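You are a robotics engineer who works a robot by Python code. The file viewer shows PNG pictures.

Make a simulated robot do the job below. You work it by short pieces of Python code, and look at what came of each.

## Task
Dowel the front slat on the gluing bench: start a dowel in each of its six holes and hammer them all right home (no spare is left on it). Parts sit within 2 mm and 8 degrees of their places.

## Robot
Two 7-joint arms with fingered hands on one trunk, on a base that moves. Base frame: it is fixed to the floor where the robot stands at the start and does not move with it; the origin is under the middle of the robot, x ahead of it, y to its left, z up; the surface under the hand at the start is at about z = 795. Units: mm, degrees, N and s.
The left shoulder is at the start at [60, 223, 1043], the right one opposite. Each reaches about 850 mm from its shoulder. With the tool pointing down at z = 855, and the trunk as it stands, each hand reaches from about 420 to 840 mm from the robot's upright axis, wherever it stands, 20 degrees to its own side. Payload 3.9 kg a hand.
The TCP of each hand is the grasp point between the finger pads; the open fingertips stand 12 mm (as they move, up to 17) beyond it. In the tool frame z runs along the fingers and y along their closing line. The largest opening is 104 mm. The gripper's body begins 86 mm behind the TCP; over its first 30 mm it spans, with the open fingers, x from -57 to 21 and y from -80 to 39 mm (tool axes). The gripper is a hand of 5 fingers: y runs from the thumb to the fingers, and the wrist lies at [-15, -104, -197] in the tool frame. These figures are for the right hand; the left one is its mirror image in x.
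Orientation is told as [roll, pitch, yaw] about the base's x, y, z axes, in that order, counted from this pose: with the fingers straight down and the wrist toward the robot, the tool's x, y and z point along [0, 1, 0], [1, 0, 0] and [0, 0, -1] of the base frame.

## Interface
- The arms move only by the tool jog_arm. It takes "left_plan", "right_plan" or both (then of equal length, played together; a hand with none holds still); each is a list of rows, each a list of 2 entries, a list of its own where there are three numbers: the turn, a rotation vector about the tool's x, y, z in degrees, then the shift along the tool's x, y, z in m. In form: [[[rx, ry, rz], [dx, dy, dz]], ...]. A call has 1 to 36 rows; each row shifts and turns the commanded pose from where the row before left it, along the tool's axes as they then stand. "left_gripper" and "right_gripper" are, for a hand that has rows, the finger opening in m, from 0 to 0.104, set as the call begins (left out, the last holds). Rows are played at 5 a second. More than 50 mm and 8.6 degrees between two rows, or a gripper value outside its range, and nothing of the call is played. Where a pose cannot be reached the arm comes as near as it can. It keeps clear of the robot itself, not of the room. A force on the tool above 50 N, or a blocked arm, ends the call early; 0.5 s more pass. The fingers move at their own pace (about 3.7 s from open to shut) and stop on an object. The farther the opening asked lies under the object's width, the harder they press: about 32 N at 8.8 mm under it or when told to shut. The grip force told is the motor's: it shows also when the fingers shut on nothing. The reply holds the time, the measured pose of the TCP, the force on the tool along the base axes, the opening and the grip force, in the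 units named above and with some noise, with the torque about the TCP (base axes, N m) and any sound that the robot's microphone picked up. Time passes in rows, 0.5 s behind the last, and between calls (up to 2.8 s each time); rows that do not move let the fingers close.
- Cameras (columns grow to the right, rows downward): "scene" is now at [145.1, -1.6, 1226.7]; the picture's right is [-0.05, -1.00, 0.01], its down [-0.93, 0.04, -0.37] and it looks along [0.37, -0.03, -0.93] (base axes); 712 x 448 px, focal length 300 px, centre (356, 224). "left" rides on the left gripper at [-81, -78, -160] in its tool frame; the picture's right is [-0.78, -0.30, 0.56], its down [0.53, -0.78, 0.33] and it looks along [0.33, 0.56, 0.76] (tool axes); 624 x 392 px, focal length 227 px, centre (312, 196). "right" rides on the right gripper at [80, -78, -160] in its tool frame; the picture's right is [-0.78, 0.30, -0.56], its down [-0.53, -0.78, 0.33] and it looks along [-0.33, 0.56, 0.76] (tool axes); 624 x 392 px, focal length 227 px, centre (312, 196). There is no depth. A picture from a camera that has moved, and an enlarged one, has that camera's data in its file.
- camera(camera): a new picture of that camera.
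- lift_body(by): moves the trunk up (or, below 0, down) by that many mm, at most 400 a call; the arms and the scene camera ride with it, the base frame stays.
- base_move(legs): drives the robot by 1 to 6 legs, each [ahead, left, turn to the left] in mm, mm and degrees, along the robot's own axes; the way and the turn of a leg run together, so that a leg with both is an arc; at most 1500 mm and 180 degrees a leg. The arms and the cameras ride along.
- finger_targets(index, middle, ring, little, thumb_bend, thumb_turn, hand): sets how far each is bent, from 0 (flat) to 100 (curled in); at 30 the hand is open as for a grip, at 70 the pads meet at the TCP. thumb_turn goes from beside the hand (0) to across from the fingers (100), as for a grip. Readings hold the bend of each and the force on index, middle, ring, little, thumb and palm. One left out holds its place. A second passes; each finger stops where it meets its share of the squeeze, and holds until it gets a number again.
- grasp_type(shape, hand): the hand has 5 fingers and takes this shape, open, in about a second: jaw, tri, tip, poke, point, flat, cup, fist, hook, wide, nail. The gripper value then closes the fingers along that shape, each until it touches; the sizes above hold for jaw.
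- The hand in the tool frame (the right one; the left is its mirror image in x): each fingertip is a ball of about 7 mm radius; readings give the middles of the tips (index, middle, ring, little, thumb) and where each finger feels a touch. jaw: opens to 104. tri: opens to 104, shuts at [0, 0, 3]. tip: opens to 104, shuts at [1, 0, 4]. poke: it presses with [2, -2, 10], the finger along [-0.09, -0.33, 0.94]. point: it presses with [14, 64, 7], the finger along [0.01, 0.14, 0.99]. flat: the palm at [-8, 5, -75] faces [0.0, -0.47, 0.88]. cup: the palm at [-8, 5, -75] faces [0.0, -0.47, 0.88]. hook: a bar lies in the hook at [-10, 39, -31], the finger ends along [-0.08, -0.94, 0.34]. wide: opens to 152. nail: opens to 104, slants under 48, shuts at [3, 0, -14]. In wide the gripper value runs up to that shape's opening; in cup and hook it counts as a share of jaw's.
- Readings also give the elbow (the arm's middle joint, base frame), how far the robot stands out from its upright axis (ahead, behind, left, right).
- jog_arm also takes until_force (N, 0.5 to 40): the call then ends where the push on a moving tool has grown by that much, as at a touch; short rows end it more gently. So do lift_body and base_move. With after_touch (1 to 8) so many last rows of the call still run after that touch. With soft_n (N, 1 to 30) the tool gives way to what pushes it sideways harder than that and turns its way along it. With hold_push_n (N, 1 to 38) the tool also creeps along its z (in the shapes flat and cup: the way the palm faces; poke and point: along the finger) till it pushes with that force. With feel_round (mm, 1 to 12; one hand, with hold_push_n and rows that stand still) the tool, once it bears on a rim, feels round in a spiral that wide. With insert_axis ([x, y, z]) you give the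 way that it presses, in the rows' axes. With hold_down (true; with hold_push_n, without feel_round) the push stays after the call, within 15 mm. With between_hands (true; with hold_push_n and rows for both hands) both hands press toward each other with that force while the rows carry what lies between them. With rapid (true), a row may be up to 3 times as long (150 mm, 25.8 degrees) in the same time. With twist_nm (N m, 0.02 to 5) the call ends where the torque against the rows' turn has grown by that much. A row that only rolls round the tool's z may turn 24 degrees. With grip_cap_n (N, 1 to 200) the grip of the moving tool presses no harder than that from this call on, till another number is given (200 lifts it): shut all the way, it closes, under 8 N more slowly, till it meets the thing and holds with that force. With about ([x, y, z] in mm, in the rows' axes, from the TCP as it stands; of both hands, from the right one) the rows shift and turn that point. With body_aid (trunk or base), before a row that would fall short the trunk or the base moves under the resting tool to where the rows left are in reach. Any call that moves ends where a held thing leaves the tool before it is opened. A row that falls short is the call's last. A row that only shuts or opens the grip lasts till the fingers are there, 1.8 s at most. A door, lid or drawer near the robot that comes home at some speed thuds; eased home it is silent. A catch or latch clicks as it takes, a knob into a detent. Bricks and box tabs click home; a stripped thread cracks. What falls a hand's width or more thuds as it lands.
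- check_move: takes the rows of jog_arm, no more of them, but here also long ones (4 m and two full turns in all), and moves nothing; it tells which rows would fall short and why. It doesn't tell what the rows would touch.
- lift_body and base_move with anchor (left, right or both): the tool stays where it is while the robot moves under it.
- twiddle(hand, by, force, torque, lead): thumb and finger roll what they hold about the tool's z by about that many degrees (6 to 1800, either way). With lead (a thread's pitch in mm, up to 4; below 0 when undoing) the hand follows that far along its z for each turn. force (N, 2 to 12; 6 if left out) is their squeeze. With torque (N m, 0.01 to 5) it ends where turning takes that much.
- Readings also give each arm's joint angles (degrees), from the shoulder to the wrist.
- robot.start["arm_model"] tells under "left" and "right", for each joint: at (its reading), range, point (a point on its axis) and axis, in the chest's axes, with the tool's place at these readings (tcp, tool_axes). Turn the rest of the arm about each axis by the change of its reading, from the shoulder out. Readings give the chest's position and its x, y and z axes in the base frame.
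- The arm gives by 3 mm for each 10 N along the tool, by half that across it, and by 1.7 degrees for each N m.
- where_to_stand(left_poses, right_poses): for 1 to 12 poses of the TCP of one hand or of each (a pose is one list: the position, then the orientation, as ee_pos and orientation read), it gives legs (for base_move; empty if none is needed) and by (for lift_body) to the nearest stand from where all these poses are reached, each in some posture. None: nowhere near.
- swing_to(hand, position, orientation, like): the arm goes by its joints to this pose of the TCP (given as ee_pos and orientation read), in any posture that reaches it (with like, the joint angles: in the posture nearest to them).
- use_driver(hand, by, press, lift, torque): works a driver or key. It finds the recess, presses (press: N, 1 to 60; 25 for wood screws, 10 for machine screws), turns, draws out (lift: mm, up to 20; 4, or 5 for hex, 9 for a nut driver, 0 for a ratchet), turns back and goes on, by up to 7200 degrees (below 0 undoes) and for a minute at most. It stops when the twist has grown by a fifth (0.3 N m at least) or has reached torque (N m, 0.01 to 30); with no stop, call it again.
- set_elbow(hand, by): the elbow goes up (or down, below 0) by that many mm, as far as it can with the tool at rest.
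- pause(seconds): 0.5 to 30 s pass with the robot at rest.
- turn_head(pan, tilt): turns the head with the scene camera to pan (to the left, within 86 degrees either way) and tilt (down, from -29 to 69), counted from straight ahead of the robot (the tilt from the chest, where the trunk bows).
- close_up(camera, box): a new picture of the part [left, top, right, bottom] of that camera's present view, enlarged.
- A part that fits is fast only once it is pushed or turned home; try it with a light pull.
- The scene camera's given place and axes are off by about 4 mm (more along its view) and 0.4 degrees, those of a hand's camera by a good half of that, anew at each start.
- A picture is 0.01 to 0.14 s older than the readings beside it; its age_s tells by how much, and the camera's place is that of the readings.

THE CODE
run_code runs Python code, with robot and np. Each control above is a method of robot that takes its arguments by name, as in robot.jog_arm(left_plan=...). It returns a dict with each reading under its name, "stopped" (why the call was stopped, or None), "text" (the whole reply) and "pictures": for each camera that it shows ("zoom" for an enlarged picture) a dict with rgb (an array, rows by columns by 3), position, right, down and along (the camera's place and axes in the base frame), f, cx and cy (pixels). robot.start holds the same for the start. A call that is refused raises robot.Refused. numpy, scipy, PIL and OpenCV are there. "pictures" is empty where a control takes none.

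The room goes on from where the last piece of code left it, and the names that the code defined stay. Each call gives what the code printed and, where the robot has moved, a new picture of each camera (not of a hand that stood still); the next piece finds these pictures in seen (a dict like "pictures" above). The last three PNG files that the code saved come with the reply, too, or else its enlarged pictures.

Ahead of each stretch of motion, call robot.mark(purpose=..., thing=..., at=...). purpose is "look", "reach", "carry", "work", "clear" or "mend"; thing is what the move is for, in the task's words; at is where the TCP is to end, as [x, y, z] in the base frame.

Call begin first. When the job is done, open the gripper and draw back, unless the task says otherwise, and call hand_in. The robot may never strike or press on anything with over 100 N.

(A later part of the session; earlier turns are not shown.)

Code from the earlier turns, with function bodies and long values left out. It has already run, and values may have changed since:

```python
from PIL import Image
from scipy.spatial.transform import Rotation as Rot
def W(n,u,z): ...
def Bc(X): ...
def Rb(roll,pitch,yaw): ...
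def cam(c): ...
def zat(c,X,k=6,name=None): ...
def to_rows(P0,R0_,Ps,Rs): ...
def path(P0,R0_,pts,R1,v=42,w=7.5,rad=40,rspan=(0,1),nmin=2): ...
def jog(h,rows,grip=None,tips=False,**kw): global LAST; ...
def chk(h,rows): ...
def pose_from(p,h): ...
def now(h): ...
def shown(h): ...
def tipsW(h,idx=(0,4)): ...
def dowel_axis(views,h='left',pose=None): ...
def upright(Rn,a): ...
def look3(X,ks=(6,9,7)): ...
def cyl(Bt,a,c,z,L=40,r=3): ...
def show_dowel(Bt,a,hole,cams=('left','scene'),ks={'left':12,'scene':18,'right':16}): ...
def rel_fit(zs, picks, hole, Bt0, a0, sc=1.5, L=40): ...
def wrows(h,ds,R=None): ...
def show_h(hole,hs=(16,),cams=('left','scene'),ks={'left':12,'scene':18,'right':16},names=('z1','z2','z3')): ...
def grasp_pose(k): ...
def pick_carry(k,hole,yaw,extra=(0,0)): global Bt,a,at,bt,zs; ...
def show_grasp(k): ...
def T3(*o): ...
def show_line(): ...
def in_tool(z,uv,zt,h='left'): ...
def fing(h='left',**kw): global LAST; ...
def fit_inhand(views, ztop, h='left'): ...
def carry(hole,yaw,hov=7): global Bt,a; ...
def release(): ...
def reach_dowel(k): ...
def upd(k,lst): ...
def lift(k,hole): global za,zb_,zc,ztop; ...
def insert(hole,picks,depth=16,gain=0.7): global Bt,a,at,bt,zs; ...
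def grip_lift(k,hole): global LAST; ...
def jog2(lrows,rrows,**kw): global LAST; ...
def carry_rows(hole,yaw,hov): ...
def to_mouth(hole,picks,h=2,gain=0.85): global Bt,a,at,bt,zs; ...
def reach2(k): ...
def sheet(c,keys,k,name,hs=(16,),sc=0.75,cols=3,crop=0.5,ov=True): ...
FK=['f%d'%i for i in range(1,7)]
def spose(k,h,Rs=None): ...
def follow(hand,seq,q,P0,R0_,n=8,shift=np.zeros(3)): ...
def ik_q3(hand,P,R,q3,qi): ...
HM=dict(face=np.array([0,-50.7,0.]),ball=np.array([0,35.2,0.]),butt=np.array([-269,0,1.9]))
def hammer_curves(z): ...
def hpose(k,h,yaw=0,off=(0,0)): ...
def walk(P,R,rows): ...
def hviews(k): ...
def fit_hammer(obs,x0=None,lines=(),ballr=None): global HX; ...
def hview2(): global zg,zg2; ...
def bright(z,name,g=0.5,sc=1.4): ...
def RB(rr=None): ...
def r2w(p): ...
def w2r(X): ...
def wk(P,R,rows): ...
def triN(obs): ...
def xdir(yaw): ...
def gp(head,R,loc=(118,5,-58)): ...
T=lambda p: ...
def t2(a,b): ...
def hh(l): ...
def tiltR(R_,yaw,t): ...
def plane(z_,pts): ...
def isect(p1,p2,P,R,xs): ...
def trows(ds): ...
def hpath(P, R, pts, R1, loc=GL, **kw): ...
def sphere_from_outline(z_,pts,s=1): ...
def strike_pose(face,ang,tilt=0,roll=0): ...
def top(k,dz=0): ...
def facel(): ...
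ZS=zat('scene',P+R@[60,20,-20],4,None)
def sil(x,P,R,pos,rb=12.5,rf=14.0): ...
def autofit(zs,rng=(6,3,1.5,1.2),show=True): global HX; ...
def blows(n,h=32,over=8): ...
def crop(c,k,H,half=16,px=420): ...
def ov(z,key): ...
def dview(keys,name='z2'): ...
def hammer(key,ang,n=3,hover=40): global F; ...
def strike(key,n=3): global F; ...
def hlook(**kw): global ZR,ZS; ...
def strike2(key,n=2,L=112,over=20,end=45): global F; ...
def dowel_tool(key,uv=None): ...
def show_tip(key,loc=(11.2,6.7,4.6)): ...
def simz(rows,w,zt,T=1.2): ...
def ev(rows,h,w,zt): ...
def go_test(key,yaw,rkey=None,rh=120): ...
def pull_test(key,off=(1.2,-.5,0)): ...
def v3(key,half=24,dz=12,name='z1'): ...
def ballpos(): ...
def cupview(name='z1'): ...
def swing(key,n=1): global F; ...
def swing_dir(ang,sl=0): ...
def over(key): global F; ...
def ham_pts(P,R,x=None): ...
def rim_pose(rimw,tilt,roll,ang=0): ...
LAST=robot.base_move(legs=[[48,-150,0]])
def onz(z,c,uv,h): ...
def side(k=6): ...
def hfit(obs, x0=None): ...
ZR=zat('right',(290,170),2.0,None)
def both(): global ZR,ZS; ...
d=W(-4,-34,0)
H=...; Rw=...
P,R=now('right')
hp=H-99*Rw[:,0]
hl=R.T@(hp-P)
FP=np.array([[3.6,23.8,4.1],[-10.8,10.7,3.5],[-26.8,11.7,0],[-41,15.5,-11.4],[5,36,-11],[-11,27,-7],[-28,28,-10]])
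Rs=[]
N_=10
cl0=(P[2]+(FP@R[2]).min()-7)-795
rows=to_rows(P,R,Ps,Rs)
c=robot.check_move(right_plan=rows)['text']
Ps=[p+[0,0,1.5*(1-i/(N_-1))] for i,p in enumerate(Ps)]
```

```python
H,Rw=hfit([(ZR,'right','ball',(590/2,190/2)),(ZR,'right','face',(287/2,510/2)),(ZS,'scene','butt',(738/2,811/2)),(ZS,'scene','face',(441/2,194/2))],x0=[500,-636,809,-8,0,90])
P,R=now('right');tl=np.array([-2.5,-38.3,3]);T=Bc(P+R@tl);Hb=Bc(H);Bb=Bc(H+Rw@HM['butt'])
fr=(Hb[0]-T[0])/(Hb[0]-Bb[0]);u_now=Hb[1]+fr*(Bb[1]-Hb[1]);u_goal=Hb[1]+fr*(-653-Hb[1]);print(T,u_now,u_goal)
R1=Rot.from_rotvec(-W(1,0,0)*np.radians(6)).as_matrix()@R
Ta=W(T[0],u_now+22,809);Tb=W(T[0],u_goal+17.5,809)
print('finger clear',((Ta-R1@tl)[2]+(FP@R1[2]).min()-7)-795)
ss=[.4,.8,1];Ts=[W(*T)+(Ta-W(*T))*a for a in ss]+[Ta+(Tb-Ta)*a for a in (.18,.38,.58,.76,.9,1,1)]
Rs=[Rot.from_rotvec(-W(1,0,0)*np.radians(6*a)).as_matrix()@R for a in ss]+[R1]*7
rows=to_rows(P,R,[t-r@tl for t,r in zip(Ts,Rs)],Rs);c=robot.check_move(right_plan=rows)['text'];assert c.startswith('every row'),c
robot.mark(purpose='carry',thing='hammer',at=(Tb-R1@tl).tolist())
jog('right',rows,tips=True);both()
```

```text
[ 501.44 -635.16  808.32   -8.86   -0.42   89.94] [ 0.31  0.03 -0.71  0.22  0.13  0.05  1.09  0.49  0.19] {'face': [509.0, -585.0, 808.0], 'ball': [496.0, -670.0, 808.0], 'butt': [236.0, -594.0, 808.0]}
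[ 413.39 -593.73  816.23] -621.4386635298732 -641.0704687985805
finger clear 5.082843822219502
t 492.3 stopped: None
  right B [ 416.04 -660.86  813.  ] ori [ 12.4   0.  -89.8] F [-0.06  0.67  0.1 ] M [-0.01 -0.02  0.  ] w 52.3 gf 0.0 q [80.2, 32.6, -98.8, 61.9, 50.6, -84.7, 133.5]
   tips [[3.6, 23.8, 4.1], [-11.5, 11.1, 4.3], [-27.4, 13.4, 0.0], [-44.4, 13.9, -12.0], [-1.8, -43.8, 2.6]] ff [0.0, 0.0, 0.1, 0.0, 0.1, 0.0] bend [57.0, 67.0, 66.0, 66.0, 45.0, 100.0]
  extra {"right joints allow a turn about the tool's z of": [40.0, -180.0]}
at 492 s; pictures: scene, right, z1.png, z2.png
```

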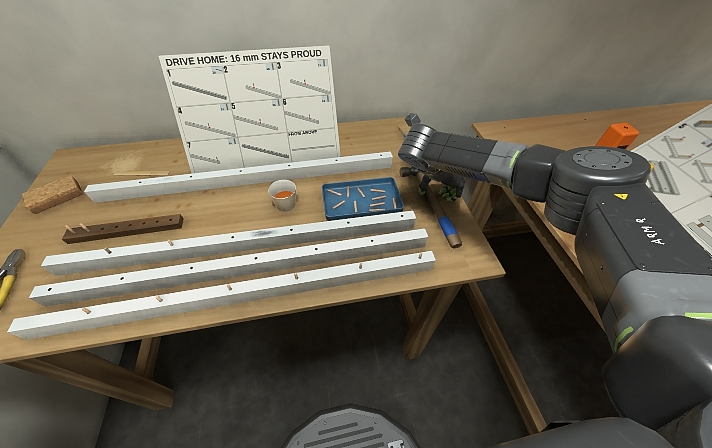

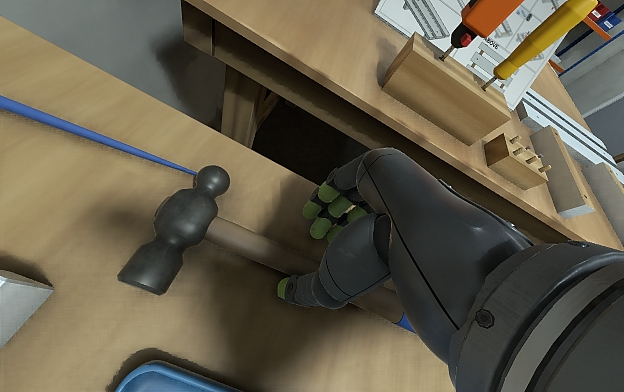

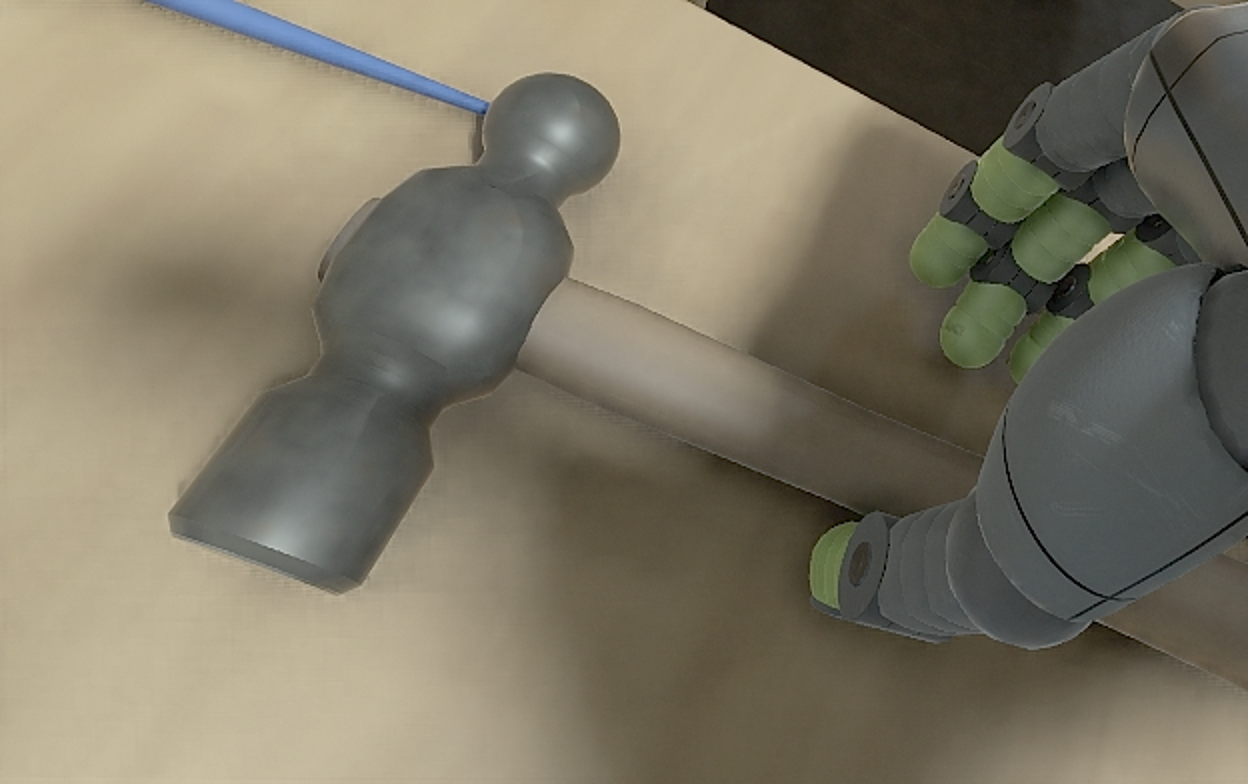

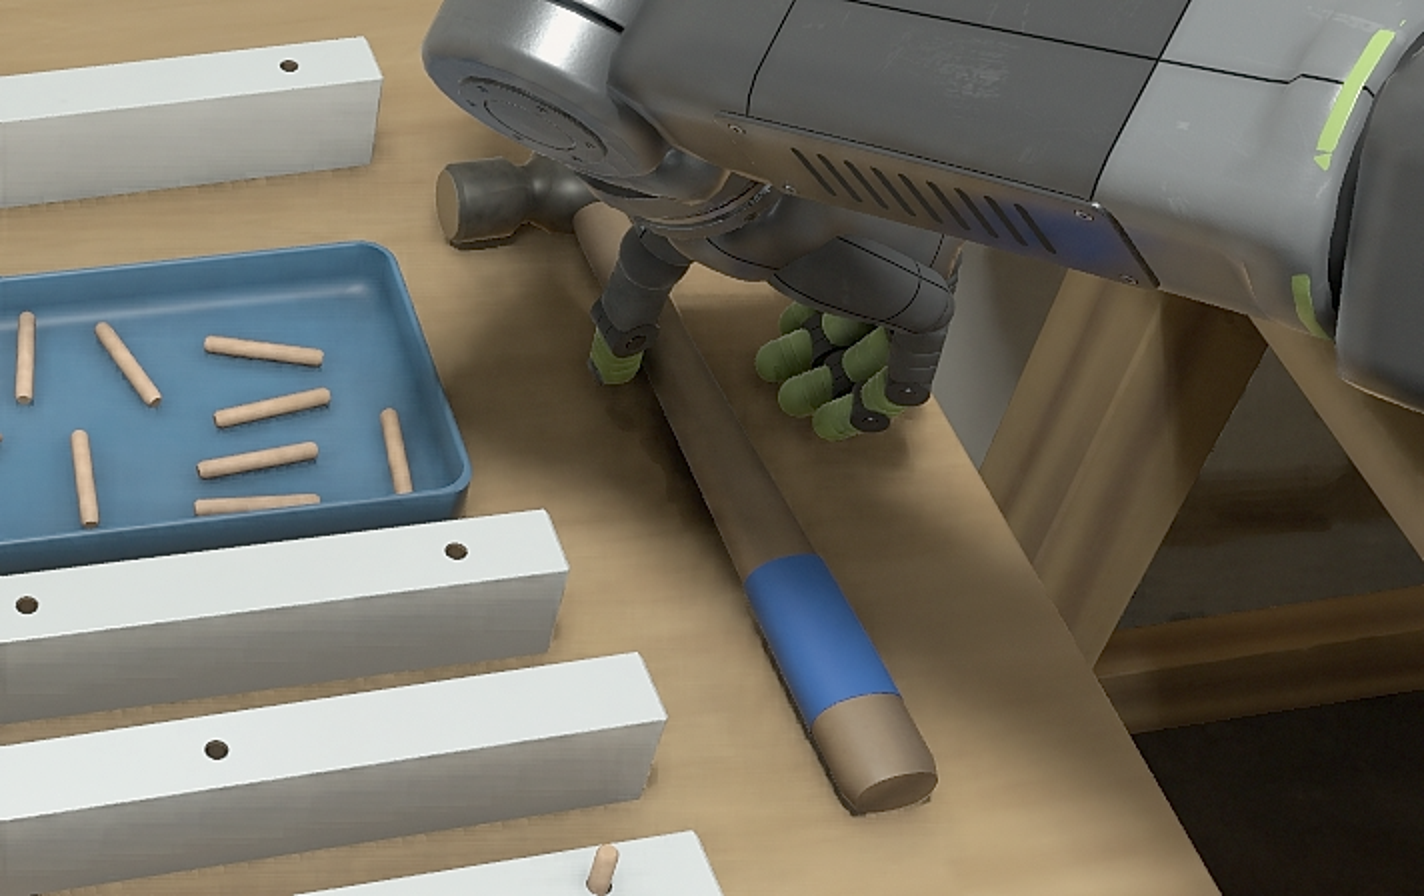

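```python
H,Rw=hfit([(ZR,'right','ball',(552/2,138/2)),(ZR,'right','face',(258/2,560/2)),(ZS,'scene','butt',(895/2,792/2)),(ZS,'scene','face',(447/2,205/2))],x0=[500,-636,809,0,0,90])
P,R=now('right');Pe=W(240,-640,1020);Re=Rb(8,0,-62)
robot.mark(purpose='clear',thing='hammer',at=Pe.tolist())
r1=wrows('right',[W(0,5,3),W(0,4,14),W(0,0,28)]);Pm=P+W(0,9,45)
r2=path(Pm,R,[Pm+W(-30,0,100),Pe],Re,v=42,w=6,rad=60);c=robot.check_move(right_plan=r1+r2)['text'];assert c.startswith('every row'),c
jog('right',r1);jog('right',r2,grip=70,tips=True);print(LAST['stands out'],Bc(np.array(LAST['right_elbow'])))
zz=sheet('scene',FK,20,'z2',sc=1.0)
```

```text
[ 504.79 -636.72  807.62    1.31    0.11   90.22] [-0.1  -0.02 -0.25  0.27 -0.07 -0.03  1.29  0.33  0.22] {'face': [504.0, -586.0, 808.0], 'ball': [506.0, -672.0, 807.0], 'butt': [236.0, -643.0, 805.0]}
t 493.7 stopped: None
  right B [ 417.54 -652.43  857.6 ] ori [ 12.4   0.  -89.8] F [-0.19  0.07 -0.4 ] M [ 0.04 -0.01  0.02] w 47.1 gf 0.0 q [85.0, 33.8, -98.8, 66.3, 52.8, -89.4, 133.1]
  extra {"right joints allow a turn about the tool's z of": [50.0, -110.0]}
t 496.3 stopped: None
  right B [ 238.31 -639.22 1020.8 ] ori [  8.2  -0.1 -62.2] F [-0.37 -0.39  0.4 ] M [ 0.02 -0.05  0.02] w 70.0 gf 0.1 q [103.6, 64.3, -93.0, 123.0, 61.4, -105.5, 118.6]
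   tips [[5.5, 41.0, 3.5], [-10.4, 41.7, 4.3], [-27.1, 41.4, -0.4], [-43.1, 43.0, -11.6], [-0.4, -42.2, 3.2]] ff [0.0, 0.0, 0.0, 0.0, 0.0, 0.1] bend [43.0, 43.0, 43.0, 44.0, 43.0, 99.0]
  extra {"right joints allow a turn about the tool's z of": [60.0, -270.0]}
[476.0, 379.0, 573.0, 576.0] [ -12.73 -819.77 1194.4 ]
at 496 s; pictures: scene, right, z2.png
```

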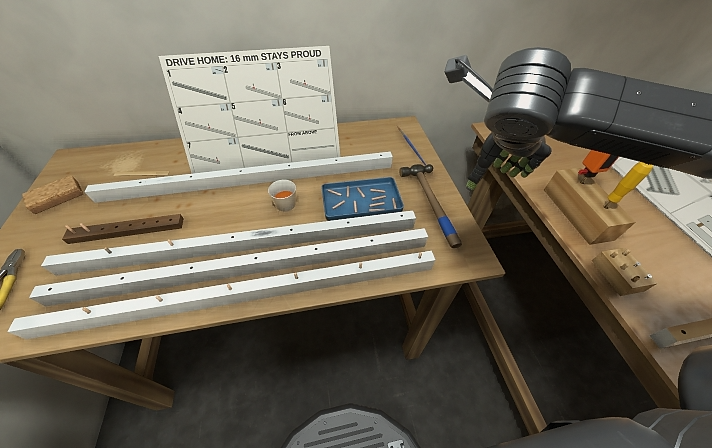

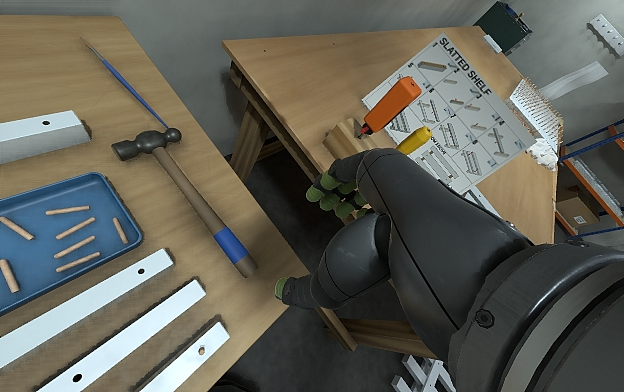

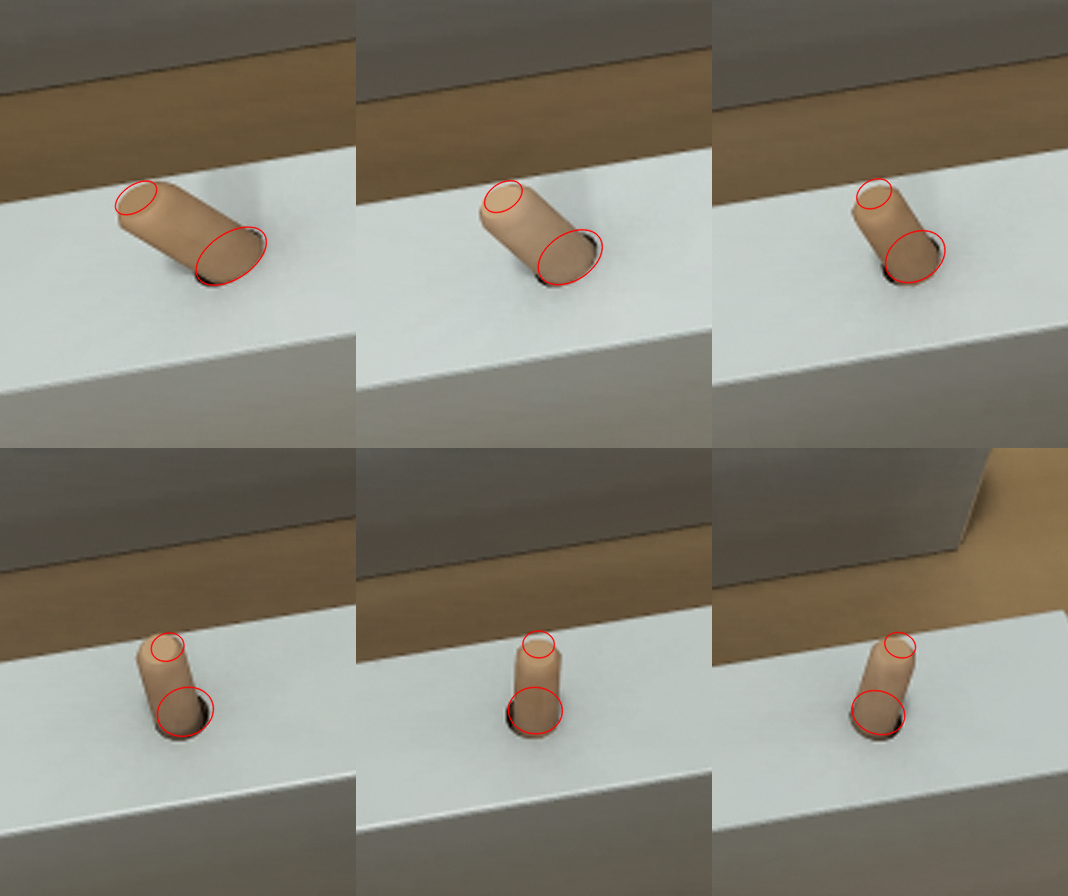

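```python
cam('scene')
ZA=zat('scene',(245,240),1.4,None);Image.fromarray(ZA['rgb']).resize((1424,896)).save('z0.png')
ZB=zat('scene',(248,108),3.4,None);Image.fromarray(ZB['rgb']).resize((1424,896)).save('z1.png')
ims=[zat('scene',p,20,None)['rgb'][:,178:534] for p in [(108,250),(170,243),(158,298),(78,229)]]
Image.fromarray(np.hstack(ims)).save('z2.png')
```

```text
at 496 s; pictures: z0.png, z1.png, z2.png
```

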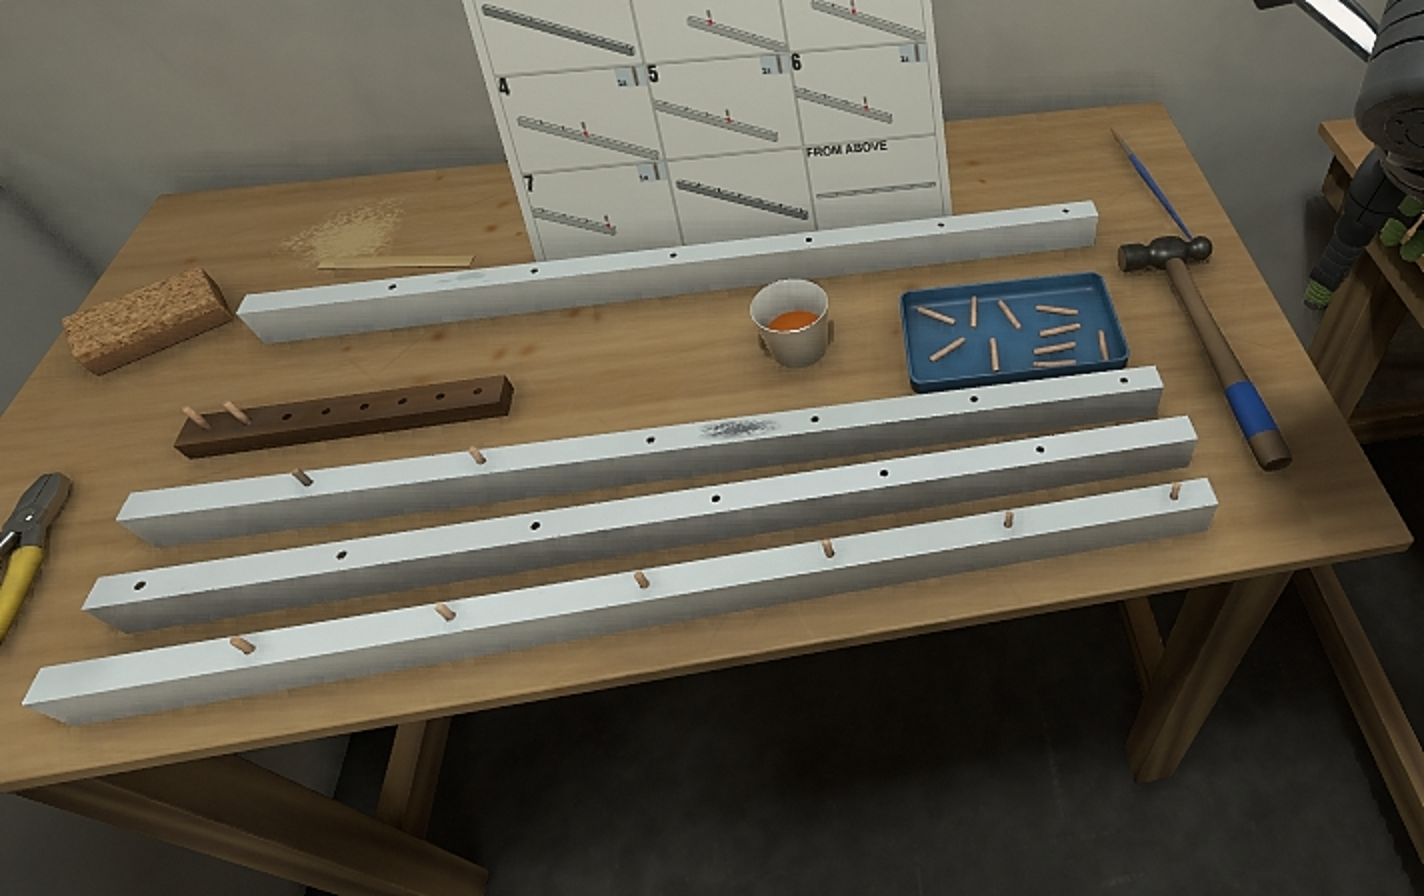

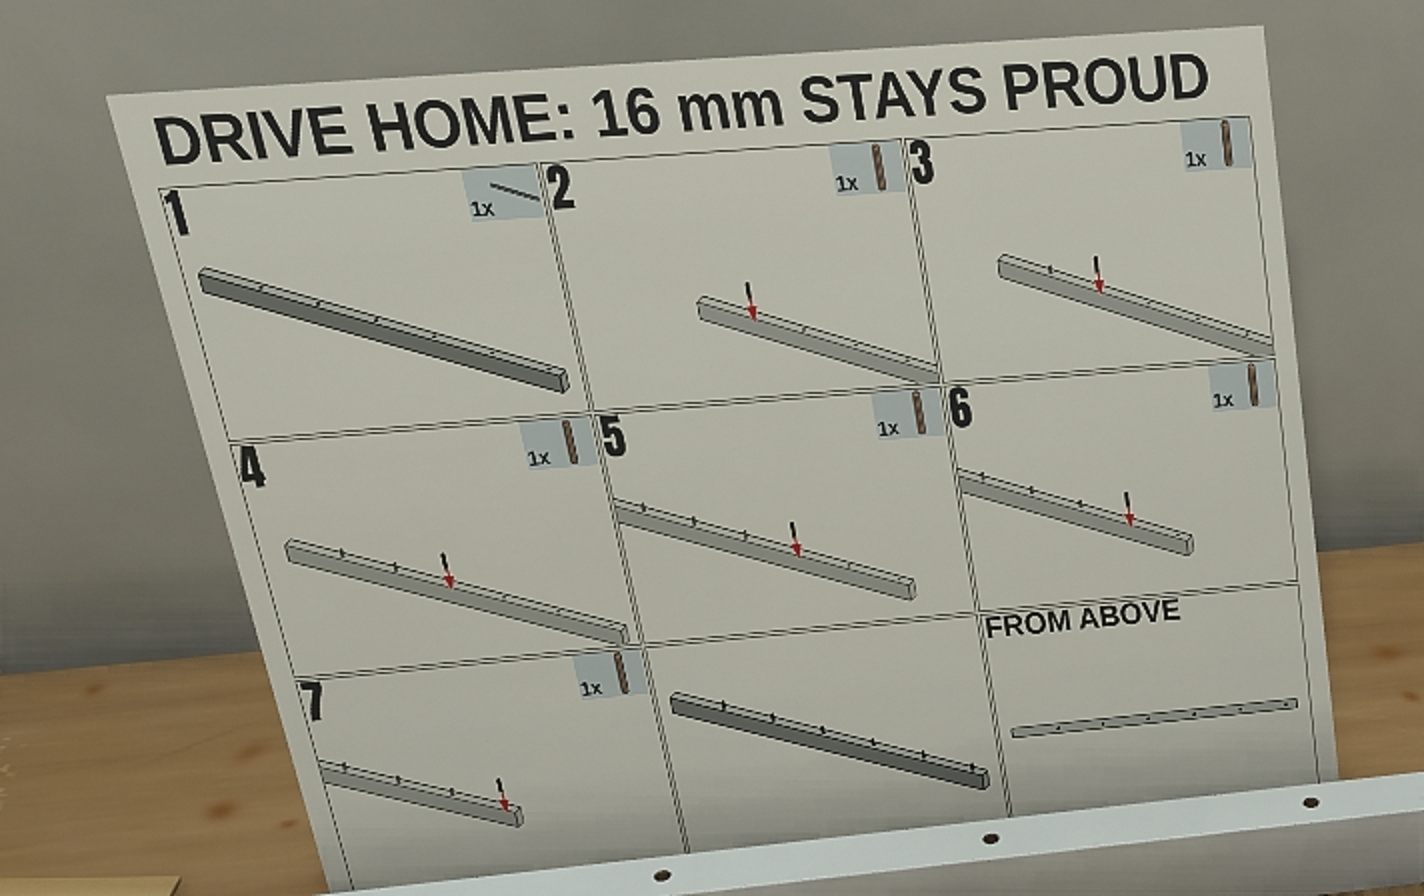

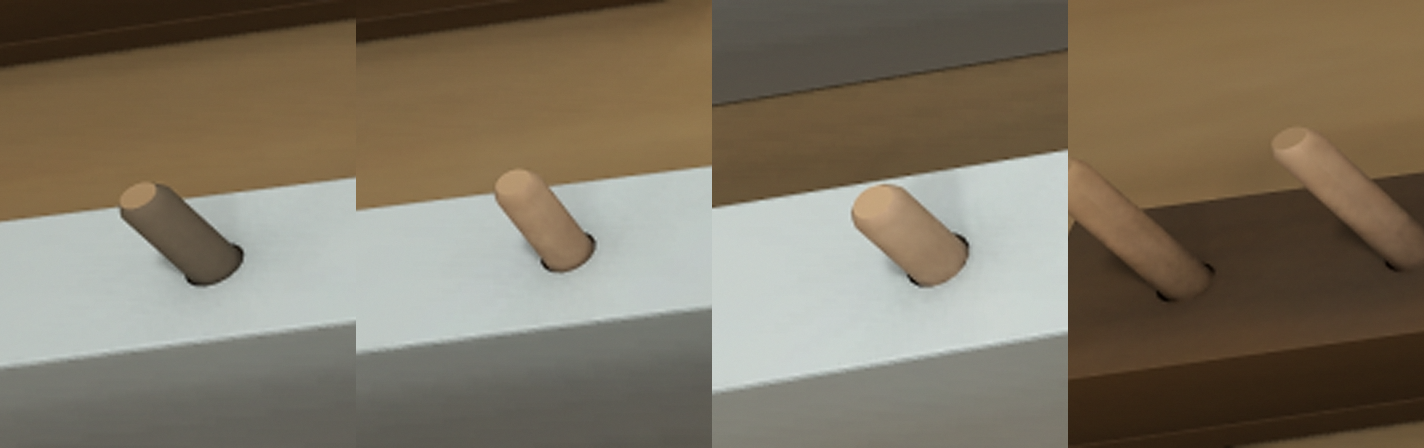

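Request:
hand_in()

```text
Handed in.
```

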